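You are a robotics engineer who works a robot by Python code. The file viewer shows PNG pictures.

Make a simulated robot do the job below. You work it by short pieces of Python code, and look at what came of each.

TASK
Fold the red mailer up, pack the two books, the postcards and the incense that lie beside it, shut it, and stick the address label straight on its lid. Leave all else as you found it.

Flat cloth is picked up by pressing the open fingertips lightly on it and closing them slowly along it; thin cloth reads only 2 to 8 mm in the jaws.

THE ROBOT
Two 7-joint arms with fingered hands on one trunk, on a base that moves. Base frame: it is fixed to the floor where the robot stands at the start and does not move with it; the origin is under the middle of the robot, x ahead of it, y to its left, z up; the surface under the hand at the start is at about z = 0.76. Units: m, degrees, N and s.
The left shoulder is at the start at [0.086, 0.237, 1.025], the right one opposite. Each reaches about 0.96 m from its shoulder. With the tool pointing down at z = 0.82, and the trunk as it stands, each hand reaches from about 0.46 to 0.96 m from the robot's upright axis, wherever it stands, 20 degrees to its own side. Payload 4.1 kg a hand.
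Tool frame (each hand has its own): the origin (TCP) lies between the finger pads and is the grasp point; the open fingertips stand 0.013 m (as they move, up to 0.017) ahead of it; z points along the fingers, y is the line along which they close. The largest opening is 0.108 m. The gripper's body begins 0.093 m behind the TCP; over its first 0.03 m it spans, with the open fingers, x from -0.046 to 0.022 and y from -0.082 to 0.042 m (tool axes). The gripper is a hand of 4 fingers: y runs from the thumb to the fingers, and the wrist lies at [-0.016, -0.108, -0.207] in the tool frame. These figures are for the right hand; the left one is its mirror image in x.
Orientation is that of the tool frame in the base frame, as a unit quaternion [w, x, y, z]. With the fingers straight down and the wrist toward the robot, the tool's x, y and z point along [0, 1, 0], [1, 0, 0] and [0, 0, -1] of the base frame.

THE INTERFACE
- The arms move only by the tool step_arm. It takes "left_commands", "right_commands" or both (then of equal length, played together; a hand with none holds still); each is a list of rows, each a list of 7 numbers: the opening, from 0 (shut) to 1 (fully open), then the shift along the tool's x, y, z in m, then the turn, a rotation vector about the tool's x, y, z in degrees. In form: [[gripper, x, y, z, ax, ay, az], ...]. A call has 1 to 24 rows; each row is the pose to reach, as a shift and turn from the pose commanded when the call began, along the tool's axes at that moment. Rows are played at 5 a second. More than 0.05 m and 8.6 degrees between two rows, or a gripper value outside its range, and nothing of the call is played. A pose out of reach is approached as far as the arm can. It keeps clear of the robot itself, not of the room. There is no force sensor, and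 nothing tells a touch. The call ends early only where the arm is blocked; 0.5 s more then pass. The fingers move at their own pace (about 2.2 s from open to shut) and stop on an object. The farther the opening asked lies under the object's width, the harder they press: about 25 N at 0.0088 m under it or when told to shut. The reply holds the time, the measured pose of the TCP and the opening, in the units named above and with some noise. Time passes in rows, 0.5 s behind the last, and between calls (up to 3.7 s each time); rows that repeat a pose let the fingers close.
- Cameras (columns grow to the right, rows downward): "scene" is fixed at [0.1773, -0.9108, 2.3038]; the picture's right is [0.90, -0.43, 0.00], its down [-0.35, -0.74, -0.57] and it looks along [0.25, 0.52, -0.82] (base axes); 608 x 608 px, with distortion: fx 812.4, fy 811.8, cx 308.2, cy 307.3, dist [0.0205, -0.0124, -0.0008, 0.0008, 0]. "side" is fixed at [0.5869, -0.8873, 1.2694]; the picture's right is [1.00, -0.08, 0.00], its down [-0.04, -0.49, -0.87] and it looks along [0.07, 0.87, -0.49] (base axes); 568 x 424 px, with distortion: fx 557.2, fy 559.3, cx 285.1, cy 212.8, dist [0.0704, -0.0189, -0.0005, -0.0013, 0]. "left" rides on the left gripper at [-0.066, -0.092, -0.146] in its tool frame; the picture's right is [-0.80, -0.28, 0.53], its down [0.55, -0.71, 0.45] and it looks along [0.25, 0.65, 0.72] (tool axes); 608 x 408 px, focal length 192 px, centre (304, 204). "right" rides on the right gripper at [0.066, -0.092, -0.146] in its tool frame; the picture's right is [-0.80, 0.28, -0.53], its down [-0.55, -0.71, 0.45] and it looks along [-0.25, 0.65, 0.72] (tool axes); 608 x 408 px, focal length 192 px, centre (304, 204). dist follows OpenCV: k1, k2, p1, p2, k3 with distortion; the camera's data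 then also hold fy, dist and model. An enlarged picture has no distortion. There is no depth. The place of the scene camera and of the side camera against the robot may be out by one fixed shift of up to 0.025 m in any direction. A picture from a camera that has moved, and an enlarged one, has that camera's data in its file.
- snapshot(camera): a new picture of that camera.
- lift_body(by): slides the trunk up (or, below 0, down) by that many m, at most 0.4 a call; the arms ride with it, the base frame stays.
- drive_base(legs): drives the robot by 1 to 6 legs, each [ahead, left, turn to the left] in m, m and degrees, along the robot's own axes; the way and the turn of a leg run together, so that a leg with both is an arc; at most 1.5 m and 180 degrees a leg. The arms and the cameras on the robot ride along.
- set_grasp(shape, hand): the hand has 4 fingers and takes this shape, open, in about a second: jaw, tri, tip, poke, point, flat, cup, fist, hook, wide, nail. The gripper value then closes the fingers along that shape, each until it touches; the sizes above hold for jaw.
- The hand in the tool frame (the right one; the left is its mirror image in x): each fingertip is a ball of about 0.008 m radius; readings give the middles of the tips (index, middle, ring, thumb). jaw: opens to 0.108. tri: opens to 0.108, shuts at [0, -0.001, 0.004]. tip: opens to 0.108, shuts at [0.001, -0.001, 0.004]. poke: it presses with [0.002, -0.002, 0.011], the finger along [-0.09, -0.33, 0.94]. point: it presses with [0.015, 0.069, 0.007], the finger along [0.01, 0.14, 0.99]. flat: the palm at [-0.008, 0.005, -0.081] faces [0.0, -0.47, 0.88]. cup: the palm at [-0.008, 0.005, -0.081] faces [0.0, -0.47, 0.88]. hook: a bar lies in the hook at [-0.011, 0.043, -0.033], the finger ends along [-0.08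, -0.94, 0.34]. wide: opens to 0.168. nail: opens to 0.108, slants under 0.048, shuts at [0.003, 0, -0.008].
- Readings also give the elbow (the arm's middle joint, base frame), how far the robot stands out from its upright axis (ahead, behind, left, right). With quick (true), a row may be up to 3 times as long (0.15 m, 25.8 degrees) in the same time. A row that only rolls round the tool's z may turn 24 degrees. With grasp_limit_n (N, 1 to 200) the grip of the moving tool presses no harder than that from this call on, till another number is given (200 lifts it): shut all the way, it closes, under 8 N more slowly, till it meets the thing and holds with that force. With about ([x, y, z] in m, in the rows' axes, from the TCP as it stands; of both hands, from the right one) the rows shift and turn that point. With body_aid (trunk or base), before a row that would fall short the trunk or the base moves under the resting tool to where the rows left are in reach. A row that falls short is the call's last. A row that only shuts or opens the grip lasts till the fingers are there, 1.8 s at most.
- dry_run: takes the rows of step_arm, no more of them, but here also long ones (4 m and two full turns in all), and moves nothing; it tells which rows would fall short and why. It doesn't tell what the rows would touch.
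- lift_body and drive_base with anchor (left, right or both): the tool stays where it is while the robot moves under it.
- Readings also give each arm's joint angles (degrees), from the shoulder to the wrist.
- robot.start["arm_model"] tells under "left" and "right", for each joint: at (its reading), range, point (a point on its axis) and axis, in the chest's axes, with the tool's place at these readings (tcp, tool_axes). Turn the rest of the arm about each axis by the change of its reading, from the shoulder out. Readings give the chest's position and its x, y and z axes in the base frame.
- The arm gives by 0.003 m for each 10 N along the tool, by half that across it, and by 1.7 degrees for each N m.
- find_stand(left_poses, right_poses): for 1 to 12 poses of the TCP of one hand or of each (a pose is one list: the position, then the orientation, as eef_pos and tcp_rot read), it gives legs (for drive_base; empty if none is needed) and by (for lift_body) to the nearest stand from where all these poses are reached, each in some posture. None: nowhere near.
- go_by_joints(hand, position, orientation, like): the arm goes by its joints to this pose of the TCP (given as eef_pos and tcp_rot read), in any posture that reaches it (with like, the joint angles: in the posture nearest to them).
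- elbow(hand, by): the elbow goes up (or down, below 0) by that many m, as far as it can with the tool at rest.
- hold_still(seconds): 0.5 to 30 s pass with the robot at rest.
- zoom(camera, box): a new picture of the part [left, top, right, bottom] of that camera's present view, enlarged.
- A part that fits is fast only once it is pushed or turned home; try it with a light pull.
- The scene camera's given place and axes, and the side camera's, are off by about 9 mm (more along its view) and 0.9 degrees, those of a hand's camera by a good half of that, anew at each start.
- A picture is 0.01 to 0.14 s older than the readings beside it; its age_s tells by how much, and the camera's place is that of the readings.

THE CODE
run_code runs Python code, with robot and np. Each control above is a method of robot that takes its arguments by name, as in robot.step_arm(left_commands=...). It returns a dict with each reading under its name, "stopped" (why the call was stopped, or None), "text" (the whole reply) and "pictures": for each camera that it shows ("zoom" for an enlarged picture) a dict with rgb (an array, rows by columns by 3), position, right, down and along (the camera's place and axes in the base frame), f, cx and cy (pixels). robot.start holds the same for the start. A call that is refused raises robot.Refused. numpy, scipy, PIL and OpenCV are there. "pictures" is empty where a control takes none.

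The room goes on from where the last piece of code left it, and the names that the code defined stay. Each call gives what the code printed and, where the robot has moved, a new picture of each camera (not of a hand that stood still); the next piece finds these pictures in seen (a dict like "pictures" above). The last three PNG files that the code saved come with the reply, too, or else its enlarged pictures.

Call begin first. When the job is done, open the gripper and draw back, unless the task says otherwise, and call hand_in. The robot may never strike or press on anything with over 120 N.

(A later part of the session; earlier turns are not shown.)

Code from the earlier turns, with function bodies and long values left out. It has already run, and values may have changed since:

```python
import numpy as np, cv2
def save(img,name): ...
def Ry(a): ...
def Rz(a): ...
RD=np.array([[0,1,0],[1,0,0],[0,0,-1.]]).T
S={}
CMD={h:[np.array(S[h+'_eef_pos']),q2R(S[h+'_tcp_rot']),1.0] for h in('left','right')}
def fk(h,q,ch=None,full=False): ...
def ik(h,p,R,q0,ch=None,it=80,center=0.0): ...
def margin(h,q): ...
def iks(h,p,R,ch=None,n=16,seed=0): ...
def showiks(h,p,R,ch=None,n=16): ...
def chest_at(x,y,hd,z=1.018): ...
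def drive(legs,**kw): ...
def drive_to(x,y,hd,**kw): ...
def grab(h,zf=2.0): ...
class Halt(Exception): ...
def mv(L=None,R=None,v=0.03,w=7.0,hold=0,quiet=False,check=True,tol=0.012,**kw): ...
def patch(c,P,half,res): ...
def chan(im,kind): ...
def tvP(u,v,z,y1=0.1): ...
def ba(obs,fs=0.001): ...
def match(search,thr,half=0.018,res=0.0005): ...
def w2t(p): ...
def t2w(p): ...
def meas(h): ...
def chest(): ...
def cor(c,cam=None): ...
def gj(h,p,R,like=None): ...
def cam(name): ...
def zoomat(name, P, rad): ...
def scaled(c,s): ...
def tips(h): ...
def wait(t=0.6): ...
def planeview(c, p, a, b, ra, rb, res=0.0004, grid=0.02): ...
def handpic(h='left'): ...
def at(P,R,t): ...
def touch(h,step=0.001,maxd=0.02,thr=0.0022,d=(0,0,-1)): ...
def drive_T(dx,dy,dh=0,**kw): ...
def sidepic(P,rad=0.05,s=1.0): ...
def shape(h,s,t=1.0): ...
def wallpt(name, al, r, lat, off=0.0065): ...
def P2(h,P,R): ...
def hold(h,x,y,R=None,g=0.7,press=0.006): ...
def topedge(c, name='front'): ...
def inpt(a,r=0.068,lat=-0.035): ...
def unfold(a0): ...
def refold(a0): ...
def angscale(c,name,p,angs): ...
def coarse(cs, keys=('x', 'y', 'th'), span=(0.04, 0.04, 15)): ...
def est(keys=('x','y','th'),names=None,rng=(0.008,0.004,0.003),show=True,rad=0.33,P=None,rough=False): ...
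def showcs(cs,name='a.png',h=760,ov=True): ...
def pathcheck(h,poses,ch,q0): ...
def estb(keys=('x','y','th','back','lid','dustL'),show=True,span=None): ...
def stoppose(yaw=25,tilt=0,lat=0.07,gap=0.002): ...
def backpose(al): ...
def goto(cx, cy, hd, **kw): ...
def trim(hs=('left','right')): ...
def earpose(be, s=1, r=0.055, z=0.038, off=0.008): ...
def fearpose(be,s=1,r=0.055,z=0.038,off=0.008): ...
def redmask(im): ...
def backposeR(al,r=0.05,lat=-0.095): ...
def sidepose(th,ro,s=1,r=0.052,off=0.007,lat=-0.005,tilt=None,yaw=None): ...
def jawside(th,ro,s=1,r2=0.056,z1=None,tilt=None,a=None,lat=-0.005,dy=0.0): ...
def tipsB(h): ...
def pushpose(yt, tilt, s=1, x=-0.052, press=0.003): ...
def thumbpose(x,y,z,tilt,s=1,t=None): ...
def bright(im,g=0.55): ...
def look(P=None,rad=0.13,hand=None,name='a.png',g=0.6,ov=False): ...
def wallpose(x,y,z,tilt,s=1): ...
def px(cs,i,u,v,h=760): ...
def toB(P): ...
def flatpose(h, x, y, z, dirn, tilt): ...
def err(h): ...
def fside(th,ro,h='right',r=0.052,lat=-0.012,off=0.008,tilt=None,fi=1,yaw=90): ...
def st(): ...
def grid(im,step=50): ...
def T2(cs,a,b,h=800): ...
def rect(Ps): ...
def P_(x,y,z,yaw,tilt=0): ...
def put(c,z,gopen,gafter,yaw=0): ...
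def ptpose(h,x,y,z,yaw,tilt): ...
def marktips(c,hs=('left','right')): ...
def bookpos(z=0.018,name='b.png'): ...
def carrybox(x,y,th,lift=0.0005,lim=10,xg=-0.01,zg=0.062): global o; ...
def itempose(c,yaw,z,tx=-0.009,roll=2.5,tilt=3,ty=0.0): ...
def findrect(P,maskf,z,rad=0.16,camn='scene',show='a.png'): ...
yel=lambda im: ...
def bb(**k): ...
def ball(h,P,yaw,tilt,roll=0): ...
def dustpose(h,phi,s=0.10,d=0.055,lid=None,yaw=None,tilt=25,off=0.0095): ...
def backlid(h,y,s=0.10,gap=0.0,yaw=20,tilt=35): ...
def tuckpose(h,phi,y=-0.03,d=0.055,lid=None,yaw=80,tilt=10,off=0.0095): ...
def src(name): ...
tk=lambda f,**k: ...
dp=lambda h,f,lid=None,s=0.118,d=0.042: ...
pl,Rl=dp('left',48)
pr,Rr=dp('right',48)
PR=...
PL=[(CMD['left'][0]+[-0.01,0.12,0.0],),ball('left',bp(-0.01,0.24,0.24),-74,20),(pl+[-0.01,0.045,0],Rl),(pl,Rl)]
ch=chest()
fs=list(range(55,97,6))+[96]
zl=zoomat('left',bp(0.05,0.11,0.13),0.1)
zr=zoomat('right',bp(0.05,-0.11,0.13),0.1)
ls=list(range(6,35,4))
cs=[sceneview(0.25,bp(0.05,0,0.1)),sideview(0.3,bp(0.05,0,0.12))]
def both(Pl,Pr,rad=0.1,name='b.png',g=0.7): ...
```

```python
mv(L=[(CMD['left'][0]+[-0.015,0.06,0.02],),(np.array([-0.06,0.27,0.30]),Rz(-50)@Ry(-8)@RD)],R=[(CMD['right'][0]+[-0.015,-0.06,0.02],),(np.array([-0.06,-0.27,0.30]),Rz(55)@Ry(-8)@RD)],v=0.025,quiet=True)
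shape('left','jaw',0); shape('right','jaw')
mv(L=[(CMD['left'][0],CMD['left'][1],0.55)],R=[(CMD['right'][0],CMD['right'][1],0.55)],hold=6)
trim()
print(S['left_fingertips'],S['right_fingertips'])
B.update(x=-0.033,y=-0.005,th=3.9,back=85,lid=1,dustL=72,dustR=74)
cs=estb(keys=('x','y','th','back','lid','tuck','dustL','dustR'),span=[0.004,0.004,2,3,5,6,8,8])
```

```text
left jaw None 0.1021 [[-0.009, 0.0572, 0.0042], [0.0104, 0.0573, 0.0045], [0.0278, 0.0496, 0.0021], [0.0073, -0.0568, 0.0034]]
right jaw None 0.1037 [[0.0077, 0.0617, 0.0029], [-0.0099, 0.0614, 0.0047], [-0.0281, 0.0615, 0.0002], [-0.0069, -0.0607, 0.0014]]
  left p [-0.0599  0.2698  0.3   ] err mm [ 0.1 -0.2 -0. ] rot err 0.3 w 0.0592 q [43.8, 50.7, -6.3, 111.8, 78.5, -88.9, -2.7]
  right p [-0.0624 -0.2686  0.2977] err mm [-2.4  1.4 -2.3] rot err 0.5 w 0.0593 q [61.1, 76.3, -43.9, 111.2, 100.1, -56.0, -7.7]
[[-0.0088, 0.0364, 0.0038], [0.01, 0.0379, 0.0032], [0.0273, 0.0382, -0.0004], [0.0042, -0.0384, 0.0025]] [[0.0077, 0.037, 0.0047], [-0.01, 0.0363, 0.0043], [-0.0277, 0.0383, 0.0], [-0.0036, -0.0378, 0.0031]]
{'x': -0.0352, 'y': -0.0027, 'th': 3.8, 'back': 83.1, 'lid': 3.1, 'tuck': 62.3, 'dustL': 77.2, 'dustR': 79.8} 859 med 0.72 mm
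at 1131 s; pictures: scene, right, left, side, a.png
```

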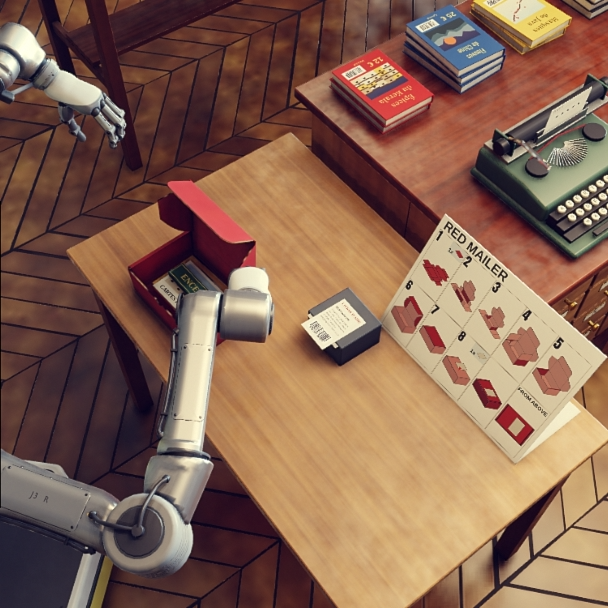

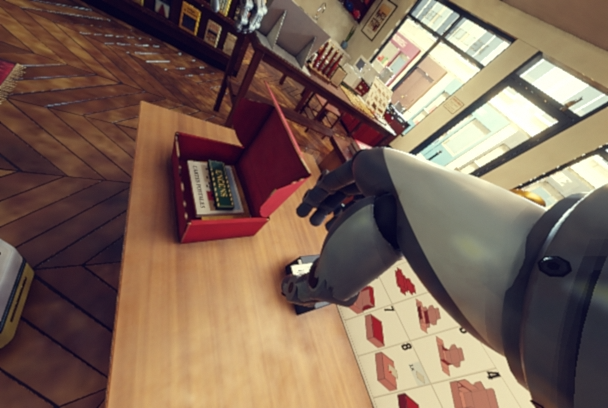

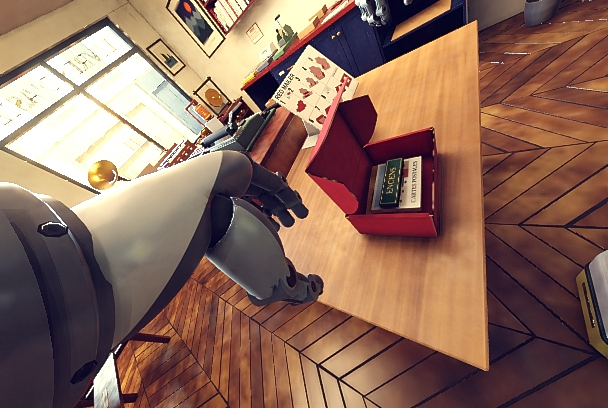

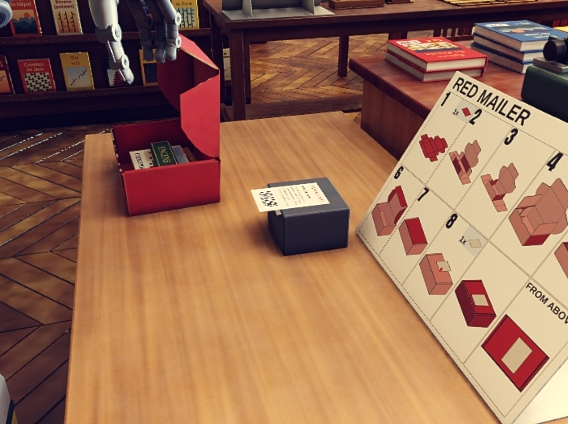

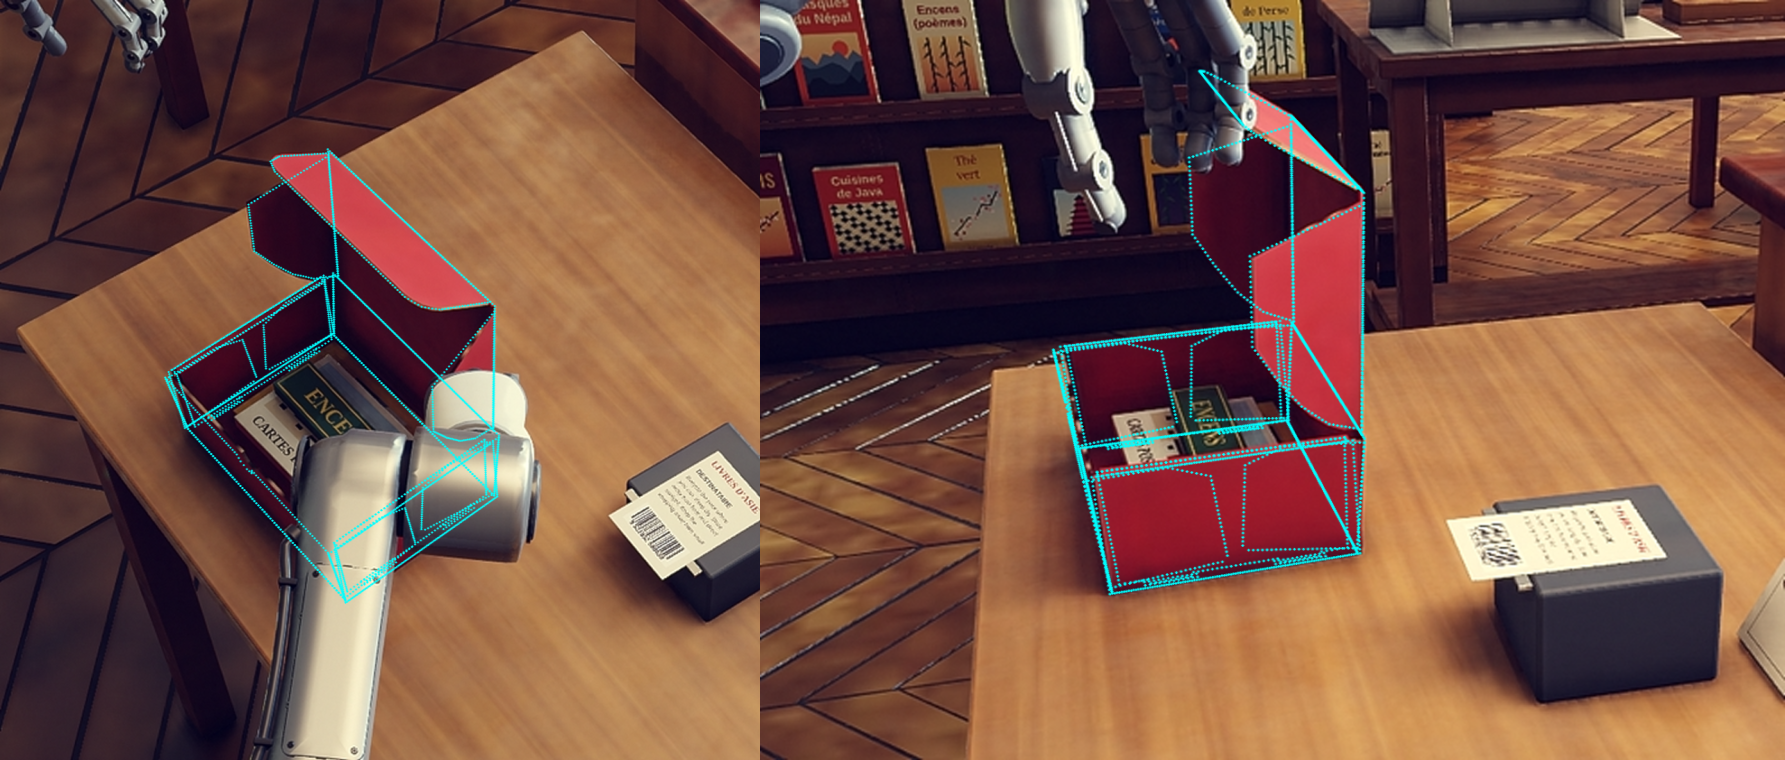

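```python
B.update(x=-0.033,y=-0.005,th=3.9,back=85,lid=1.2,tuck=62)
def cornerpose(h,lid=None,phi=96,s=0.115,d=0.048,gap=0.0,out=0.0,up=0.0,lean=15,pitch=0):
    sg=1 if h=='left' else -1; b=bb() if lid is None else bb(lid=lid)
    Ti=np.array([-sg*0.0085,0.0375,-0.002]); Tt=np.array([sg*0.004,-0.039,-0.0035]); L=np.linalg.norm(Ti-Tt)
    f=np.radians(phi); yt=0.110+d*np.cos(f)+0.0095*np.sin(f); nt=d*np.sin(f)-0.0095*np.cos(f)
    ni=-0.0095; dy=np.sqrt(L*L-(nt-ni)**2)
    ds=dy*np.tan(np.radians(lean))*0.6
    dy=np.sqrt(dy*dy-ds*ds)
    Pt=pp('lid',[0.1645+s+up-ds/2,sg*(yt+out),nt-gap],b); Pi=pp('lid',[0.1645+s+up+ds/2,sg*(yt-dy+out),ni-gap],b)
    Rl,_=panT('lid',b); zdir=Rl@np.array([-np.cos(np.radians(lean)),-sg*np.sin(np.radians(lean)),-np.sin(np.radians(pitch))])
    def fr(a,z):
        a=a/np.linalg.norm(a); z=z-a*(a@z); z/=np.linalg.norm(z); return np.c_[np.cross(a,z),a,z]
    R=fr(Pi-Pt,zdir)@fr(Ti-Tt,np.array([0,0,1.])).T
    return (Pt-R@Tt,R)
for h in ('left','right'):
    p,R=cornerpose(h); print(h,p,np.round(R,2).T.tolist())
    Rl,tl=panT('lid',None)
    for nm,q in (('palm',[0,0.005,-0.081]),('wrist',[0,-0.108,-0.207]),('cam',[0.066*(1 if h=='right' else -1),-0.092,-0.146]),('knuckle',[0.012*(1 if h=='right' else -1),0.05,-0.075])):
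        print('  ',nm,np.round(Rl.T@(p+R@np.array(q)-tl)-[0.1645,0,0],3))
    print(pathcheck(h,[cornerpose(h,out=0.06,gap=0.01,up=0.03),cornerpose(h,gap=0.005)]+[cornerpose(h,l) for l in range(10,61,10)],chest(),S[h+'_joint angles']))
```

```text
left [0.039  0.0901 0.1965] [[0.46, 0.85, -0.25], [0.89, -0.46, 0.04], [-0.08, -0.24, -0.97]]
   palm [0.191 0.106 0.011]
   wrist [0.303 0.194 0.102]
   cam [0.26  0.117 0.126]
   knuckle [ 0.192  0.071 -0.021]
([52, 52, 41, 33, 29, 28, 31, 36], array([ 22.,  36., -46., 107., -41., -28.,  62.]))
right [ 0.0512 -0.0895  0.1965] [[-0.57, 0.79, 0.25], [0.81, 0.58, 0.04], [-0.11, 0.22, -0.97]]
   palm [ 0.191 -0.106  0.011]
   wrist [ 0.303 -0.194  0.102]
   cam [ 0.26  -0.117  0.126]
   knuckle [ 0.192 -0.071 -0.021]
([56, 59, 47, 38, 33, 32, 34, 39], array([ 21.,  36., -41., 105., -29., -15.,  50.]))
at 1131 s; pictures: none, as the robot has not moved
```

```python
cp=lambda h,lid=None,**k: cornerpose(h,lid,s=0.12,**k)
P={h:[cp(h,out=0.11,gap=0.005,up=0.05),cp(h,out=0.075,gap=0.014,up=0.01),cp(h,out=0.045,gap=0.012),cp(h,out=0.022,gap=0.008)] for h in ('left','right')}
mv(L=P['left'][:2],R=P['right'][:2],v=0.02,quiet=True)
mv(L=P['left'][2:],R=P['right'][2:],v=0.008,hold=3)
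cs=look(P=bp(0.05,0.0,0.2),rad=0.18,g=0.7,ov=False)
both(bp(0.06,0.11,0.19),bp(0.06,-0.11,0.19),0.1)
```

```text
left p [0.044  0.1125 0.2005] err mm [-1.8 -0.1 -0.5] rot err 0.3 w 0.0592 q [53.4, 29.8, -23.6, 90.9, 55.2, -80.9, 20.6]
  right p [ 0.0601 -0.1116  0.2023] err mm [-0.9 -0.8  1.3] rot err 0.4 w 0.0593 q [71.3, 46.6, -58.3, 85.1, 83.9, -54.8, 18.3]
at 1135 s; pictures: scene, right, left, side, a.png, b.png
```

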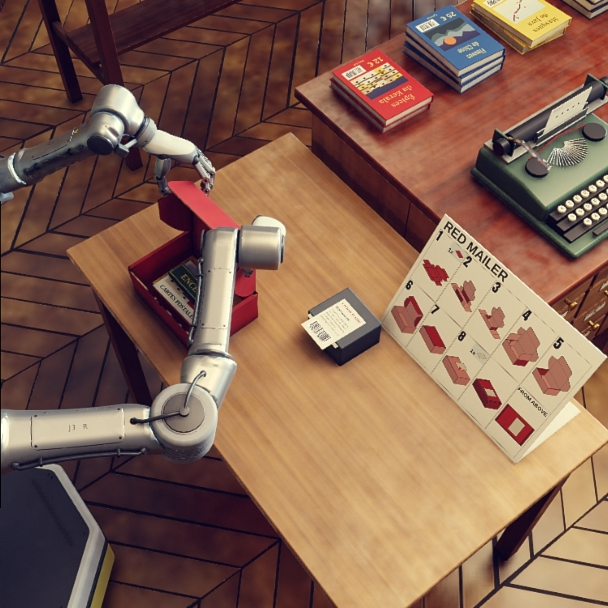

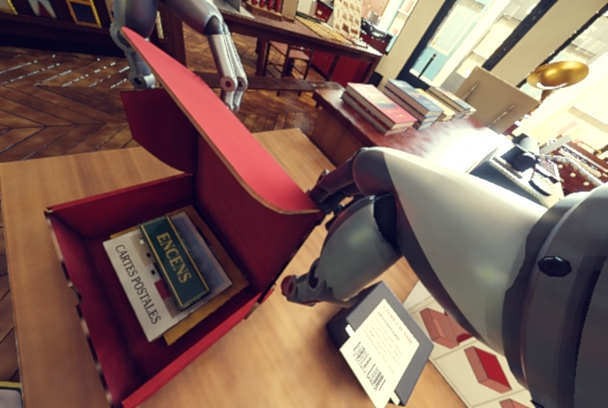

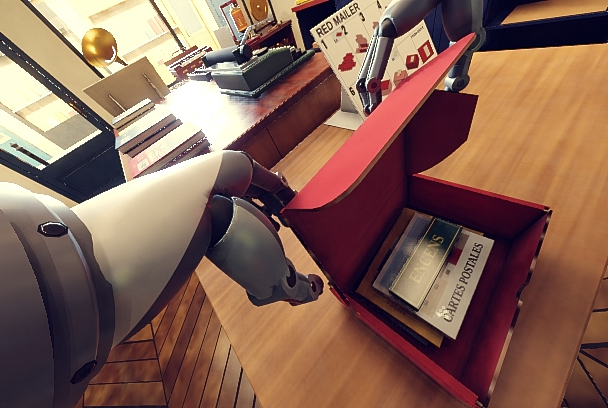

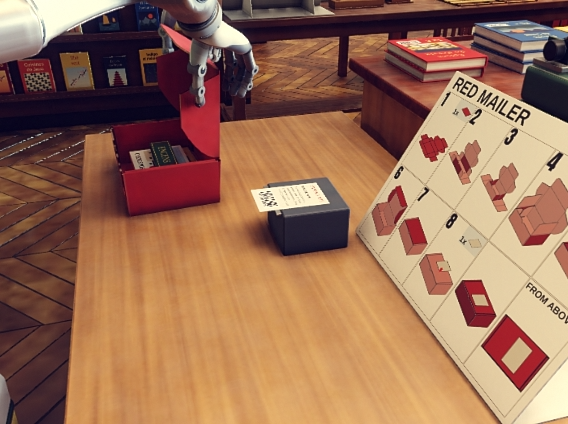

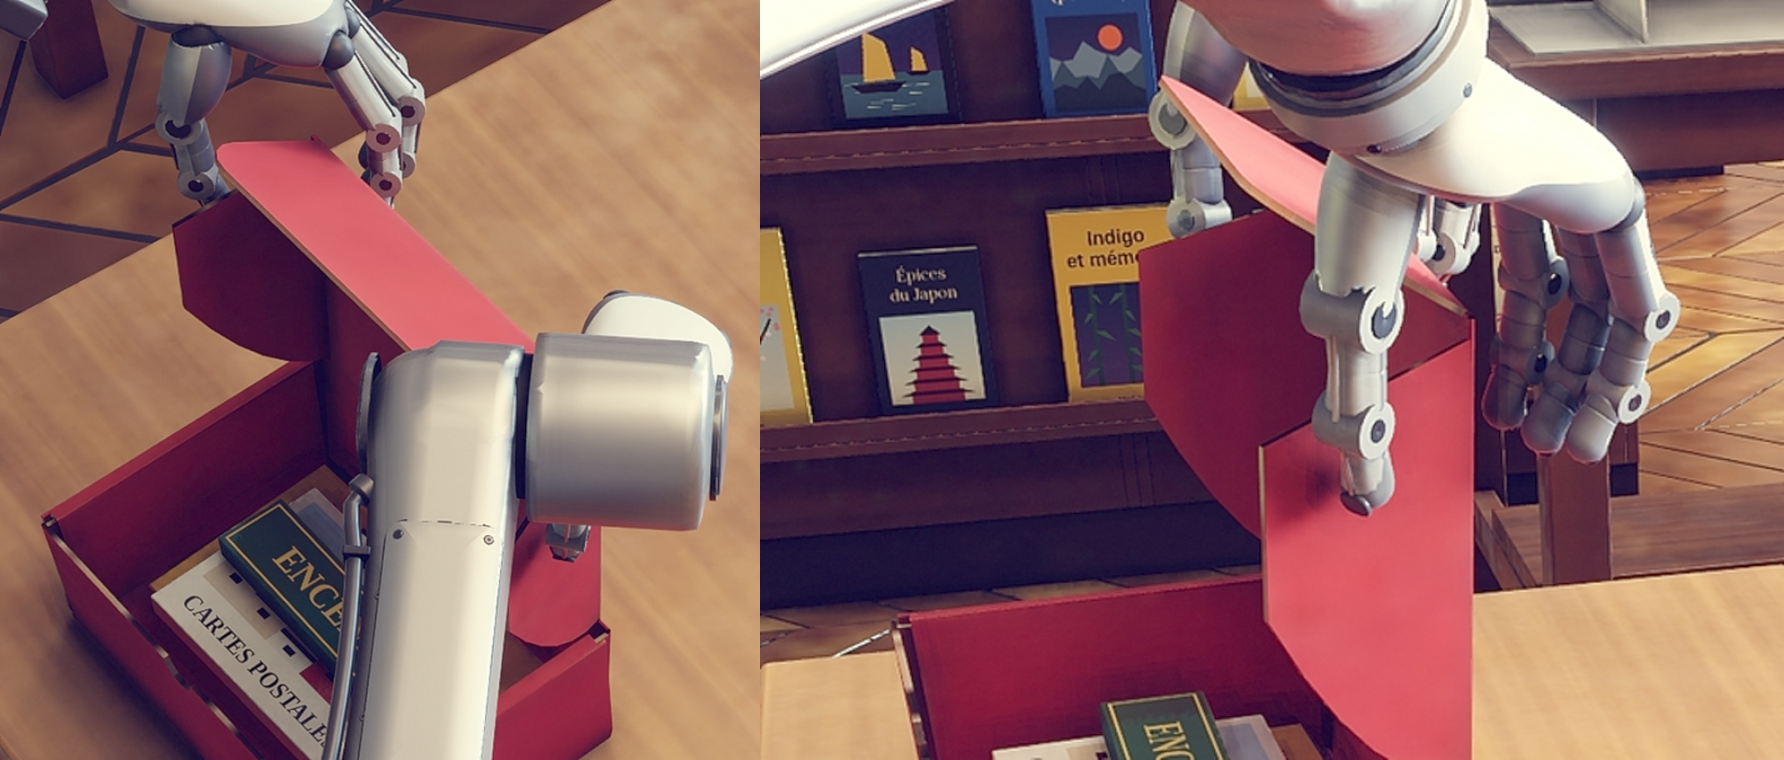

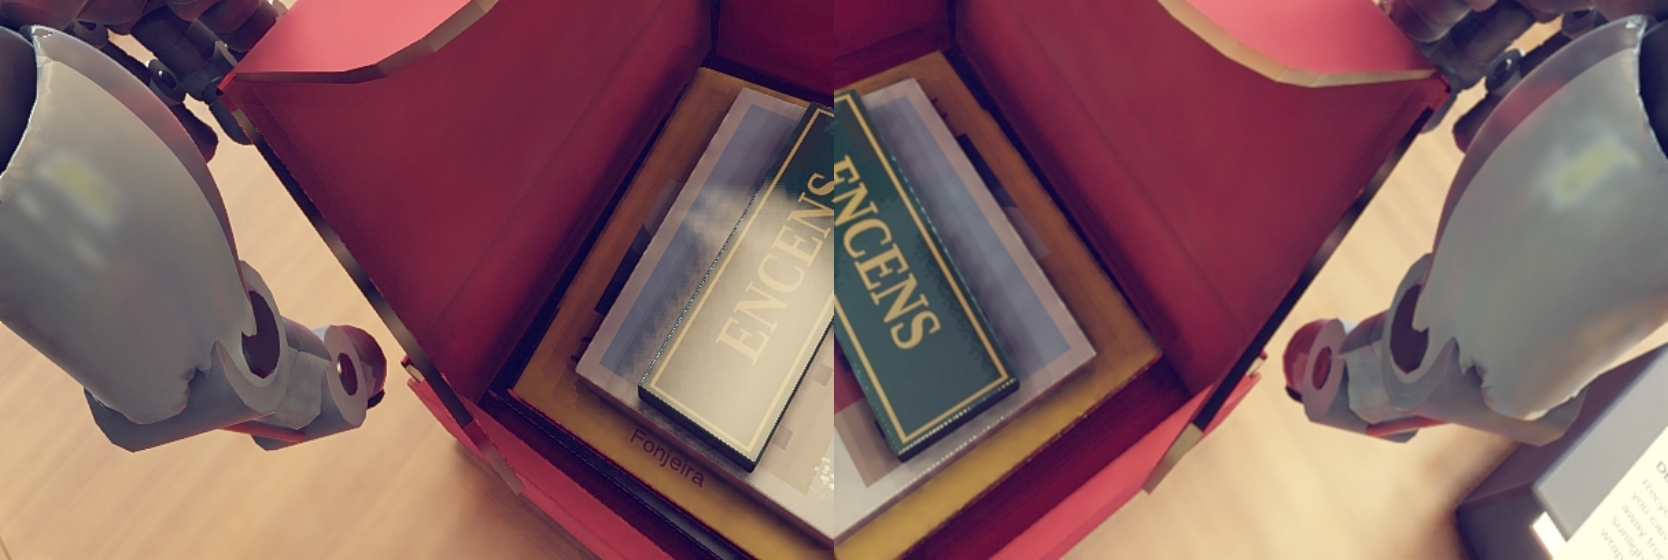

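```python
P={h:[cp(h,out=0.01,gap=0.004),cp(h,out=0.002,gap=0.001)] for h in ('left','right')}
mv(L=P['left'],R=P['right'],v=0.004,hold=3)
B.update(dustL=94,dustR=94)
cs=look(P=bp(0.05,0.0,0.2),rad=0.18,g=0.7,ov=False)
def both2(rad=0.11,name='b.png',P=None,ov=True,g=0.7):
    ims=[];out=[]
    for h,sg in (('left',1),('right',-1)):
        Q=pp('lid',[0.1645+0.08,sg*0.11,0.05]) if P is None else bp(P[0],sg*P[1],P[2])
        z=zoomat(h,Q,rad); out.append(z); z=scaled(z,700/z['rgb'].shape[0]); z['rgb']=bright(z['rgb'],g)
        im=overlay(z,names=['dustL','spineL'] if sg>0 else ['dustR','spineR']) if ov else z['rgb']; ims.append(cv2.resize(im,(int(700*im.shape[1]/im.shape[0]),700)))
    save(np.hstack(ims),name); return out
zs=both2()
```

```text
left p [0.04   0.0926 0.2012] err mm [-0.2  0.4 -0.3] rot err 0.5 w 0.0593 q [53.7, 28.3, -24.6, 92.0, 53.6, -81.3, 22.8]
  right p [ 0.0511 -0.0922  0.204 ] err mm [-1.6 -0.8  2.5] rot err 0.5 w 0.0597 q [71.4, 45.9, -58.8, 87.5, 81.4, -54.7, 22.1]
at 1137 s; pictures: scene, right, left, side, a.png
```

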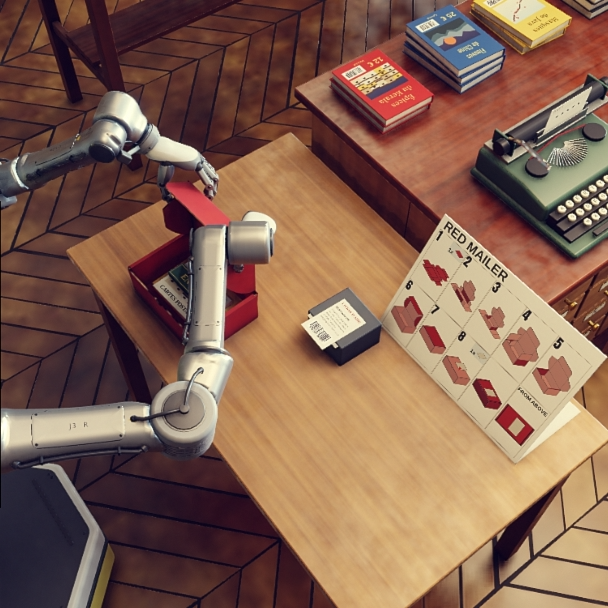

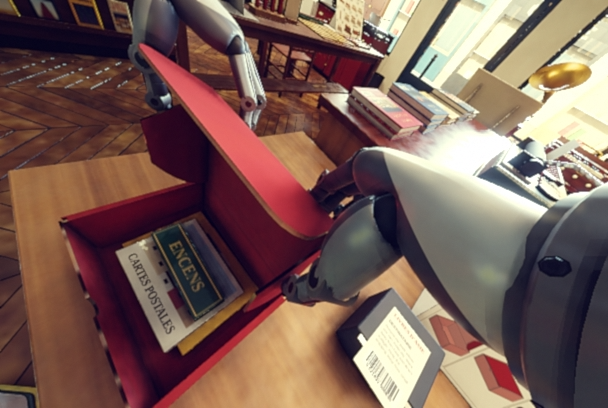

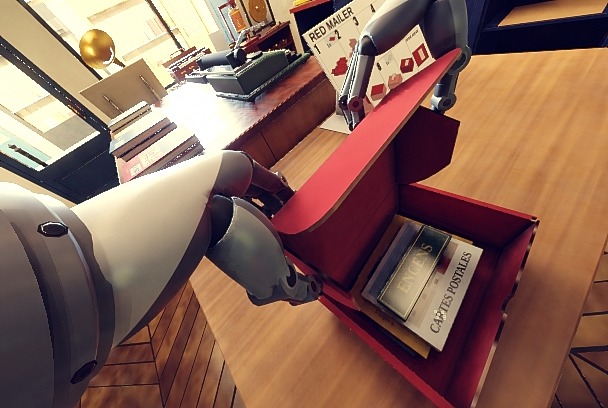

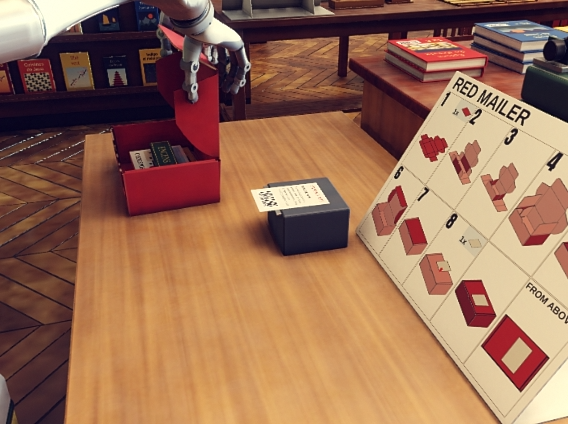

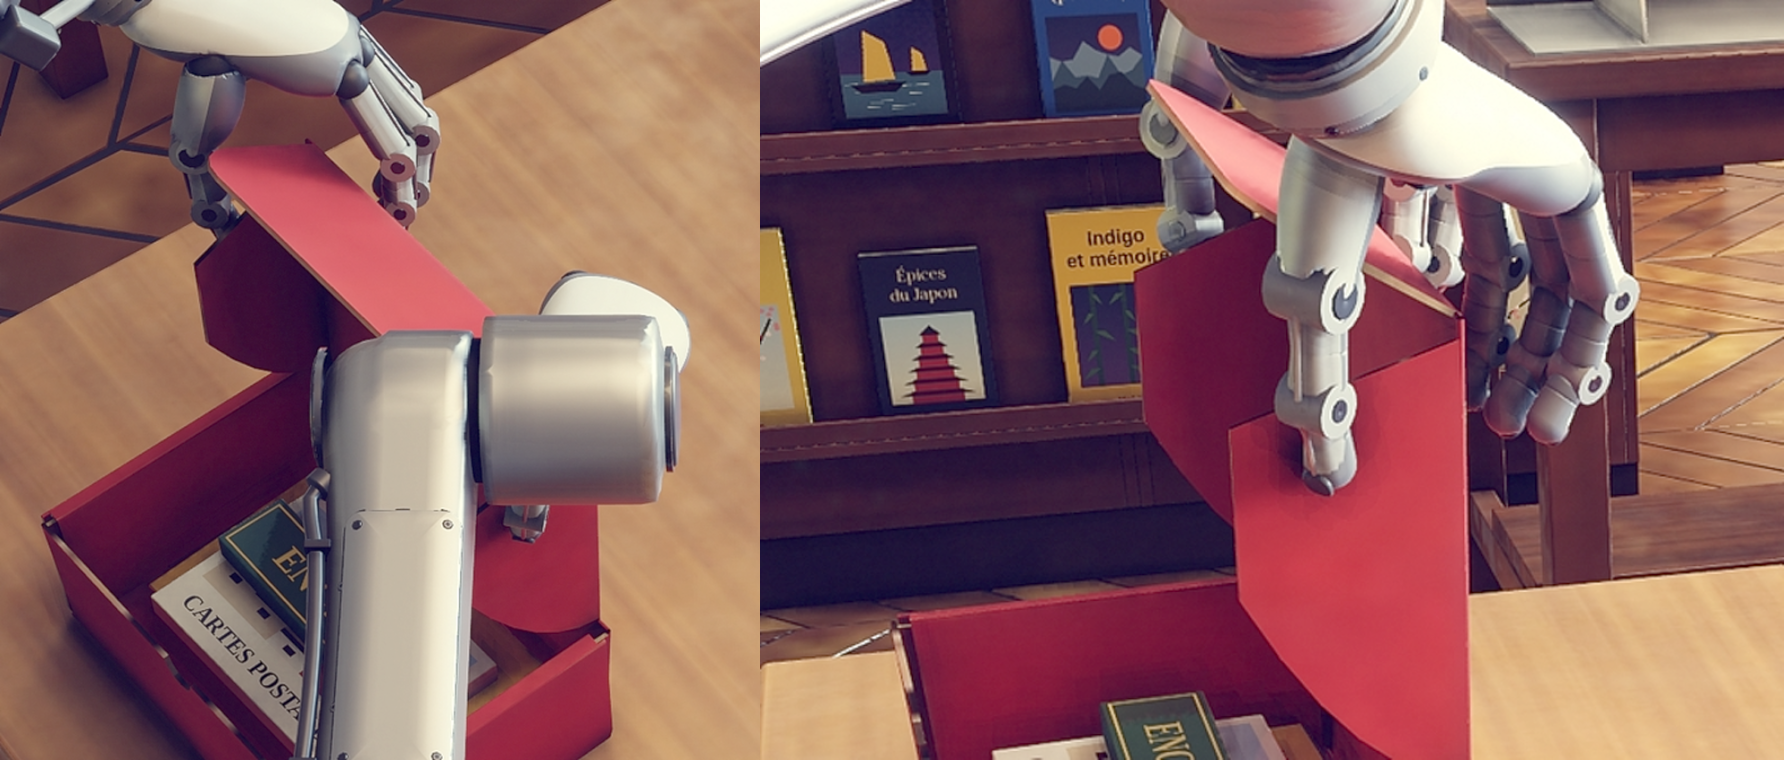

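```python
zs=both2(name='c.png')
cs=[sceneview(0.25,bp(0.05,0,0.1)),sideview(0.3,bp(0.05,0,0.12))]
coarse(cs,keys=('lid','dustL','dustR'),span=[4,8,8]); edgefit(cs,['lid','dustL','dustR'],None,rng=(0.006,0.004,0.003)); showcs(cs)
```

```text
{'lid': 2.2, 'dustL': 93.2, 'dustR': 99.2} 760 med 0.55 mm
at 1137 s; pictures: a.png
```

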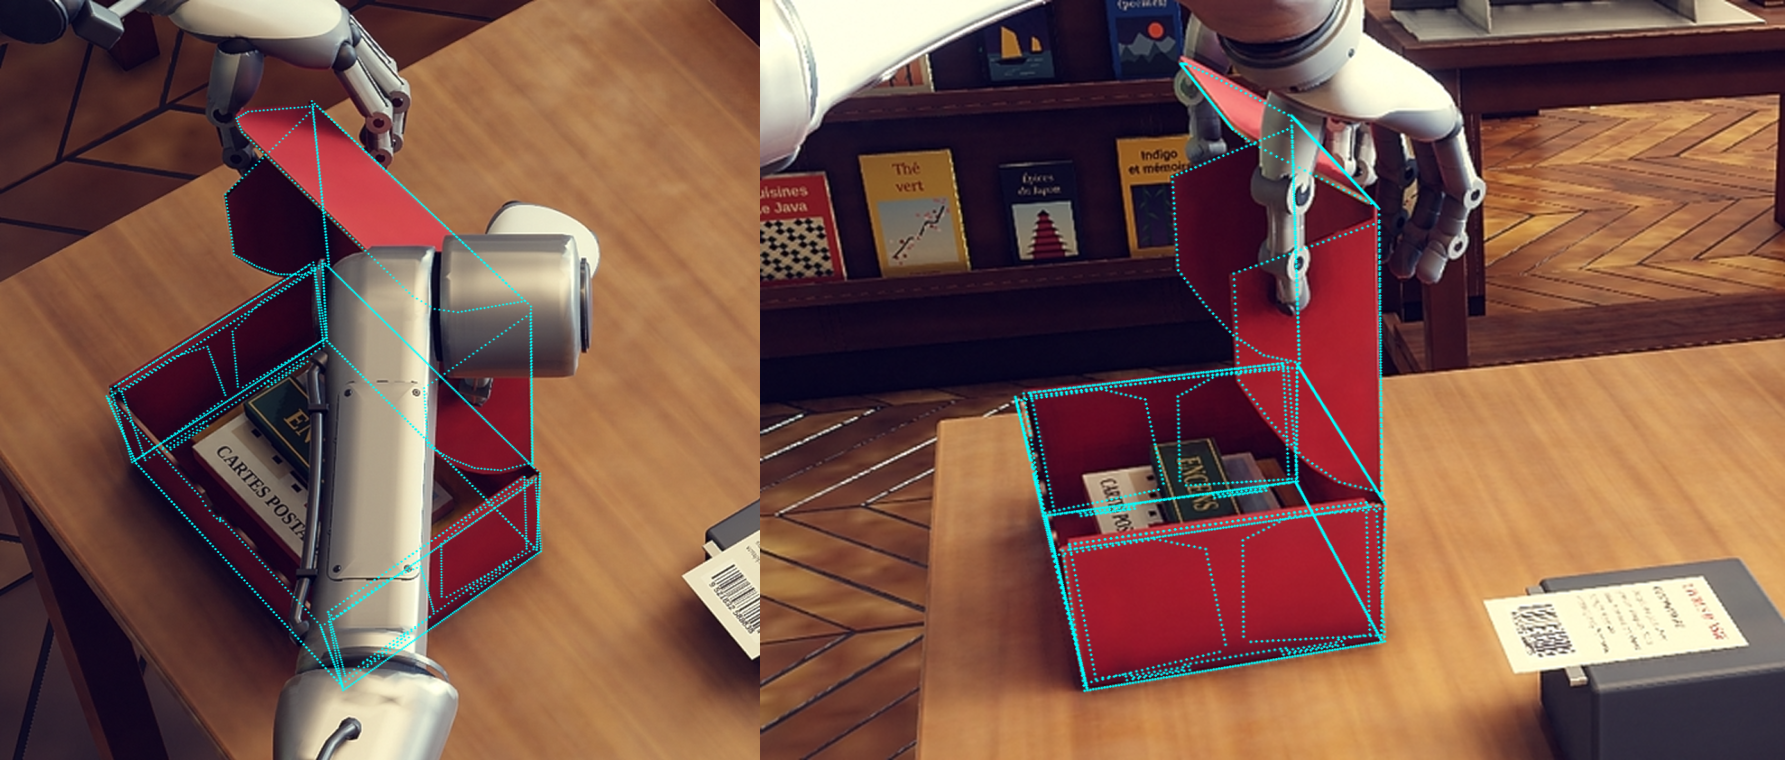

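```python
def both2(rad=0.11,name='b.png',P=None,ov=False,g=0.7):
    ims=[];out=[]
    for h,sg in (('left',1),('right',-1)):
        Q=pp('lid',[0.1645+0.08,sg*0.11,0.05]) if P is None else bp(P[0],sg*P[1],P[2])
        z=zoomat(h,Q,rad); out.append(z); z=scaled(z,580/z['rgb'].shape[0]); z['rgb']=bright(z['rgb'],g)
        im=overlay(z,names=['dustL','spineL'] if sg>0 else ['dustR','spineR']) if ov else z['rgb']; ims.append(im[:575,:900])
    save(np.hstack(ims),name); return out
OUT={'left':-0.0005,'right':0.0025}
ls=[2,6,10,14,18,22,26]
mv(L=[cp('left',l,out=OUT['left']) for l in ls],R=[cp('right',l,out=OUT['right']) for l in ls],v=0.006,hold=3)
B.update(lid=26,dustL=96,dustR=98)
cs=[sceneview(0.25,bp(0.05,0,0.1)),sideview(0.3,bp(0.05,0,0.12))]
coarse(cs,keys=('back','lid'),span=[4,8]); edgefit(cs,['back','lid','dustL','dustR'],None,rng=(0.006,0.004,0.003)); showcs(cs,ov=False)
zs=both2(P=(0.04,0.11,0.11),rad=0.1)
```

```text
left p [-0.0103  0.0868  0.1885] err mm [-1.3  0.5  2.1] rot err 0.3 w 0.0593 q [36.8, 28.4, -28.2, 114.5, 27.3, -67.7, 23.9]
  right p [ 0.0036 -0.0962  0.1866] err mm [ 0.2 -1.   0.2] rot err 0.2 w 0.0592 q [52.3, 51.3, -55.1, 110.9, 37.3, -41.7, 40.1]
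{'back': 90.8, 'lid': 14.3, 'dustL': 94.1, 'dustR': 94.8} 767 med 0.58 mm
at 1142 s; pictures: scene, right, left, side, a.png, b.png
```

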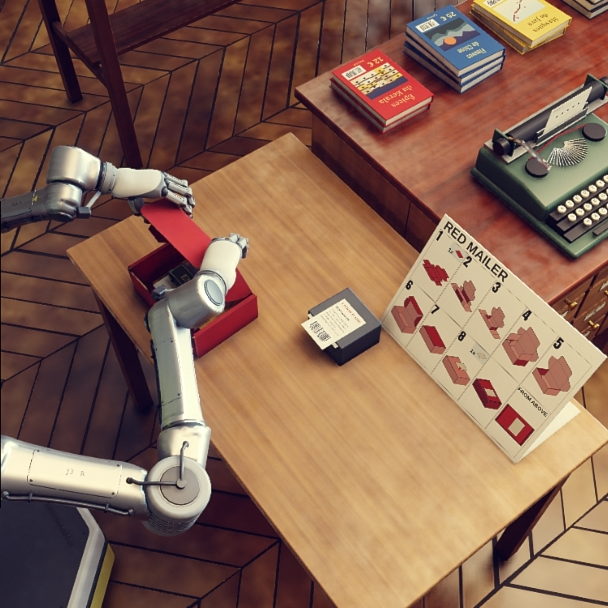

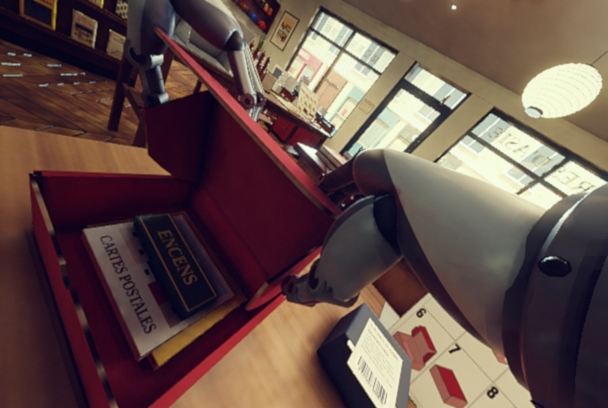

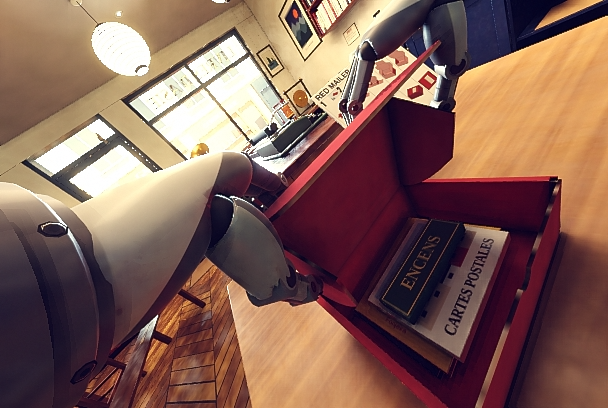

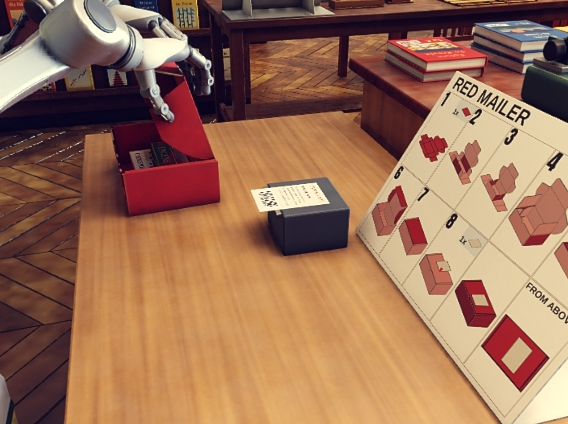

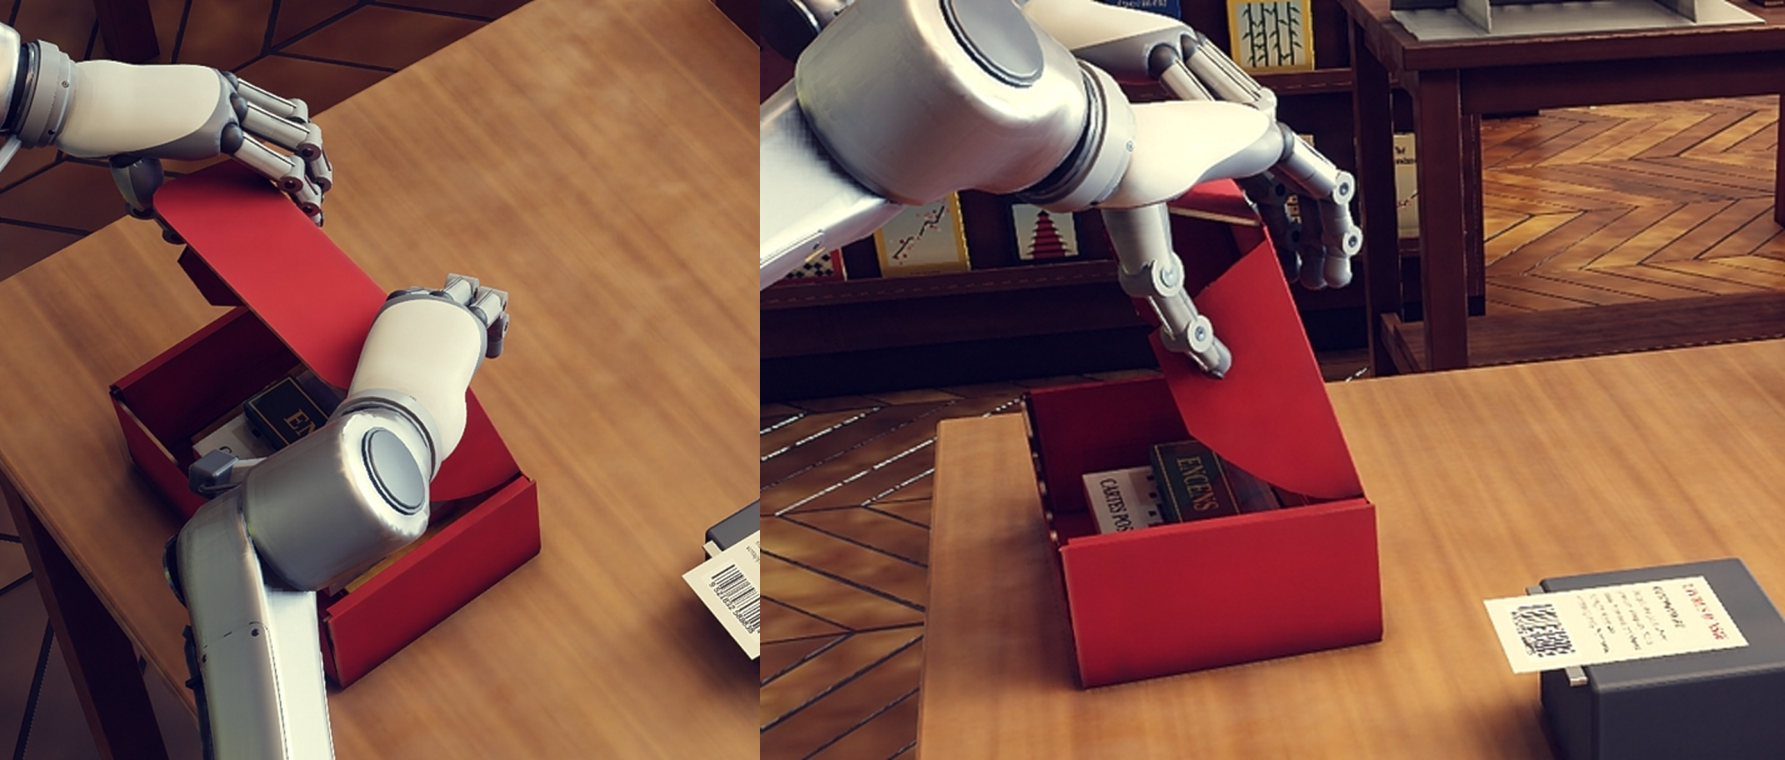

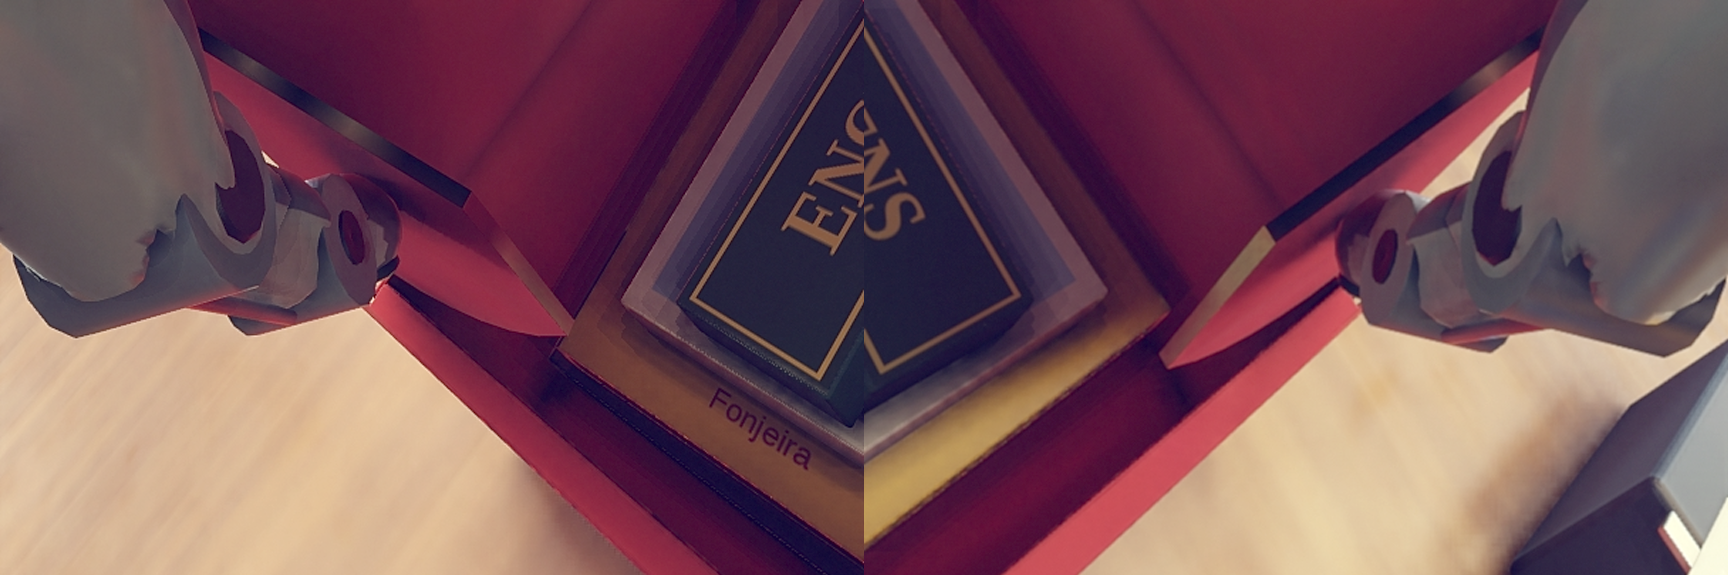

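```python
B.update(back=91,lid=15.5)
ls=[19,23,27,31,35,38]
mv(L=[cp('left',l,out=OUT['left']) for l in ls],R=[cp('right',l,out=OUT['right']) for l in ls],v=0.006,hold=3)
B.update(lid=38)
cs=[sceneview(0.25,bp(0.05,0,0.1)),sideview(0.3,bp(0.05,0,0.12))]
coarse(cs,keys=('back','lid'),span=[4,8]); edgefit(cs,['back','lid'],None,rng=(0.006,0.004,0.003)); showcs(cs,ov=True)
zs=both2(P=(0.02,0.11,0.10),rad=0.1)
```

```text
left p [-0.0465  0.0847  0.1643] err mm [0.  0.9 0.7] rot err 0.4 w 0.0591 q [22.9, 24.7, -31.1, 120.6, 5.1, -52.3, 19.5]
  right p [-0.0352 -0.0978  0.1643] err mm [-1.  -0.   0.7] rot err 0.3 w 0.059 q [34.2, 46.2, -48.0, 116.3, 5.8, -35.2, 42.1]
{'back': 93.3, 'lid': 32.4} 555 med 0.42 mm
at 1145 s; pictures: scene, right, left, side, a.png, b.png
```

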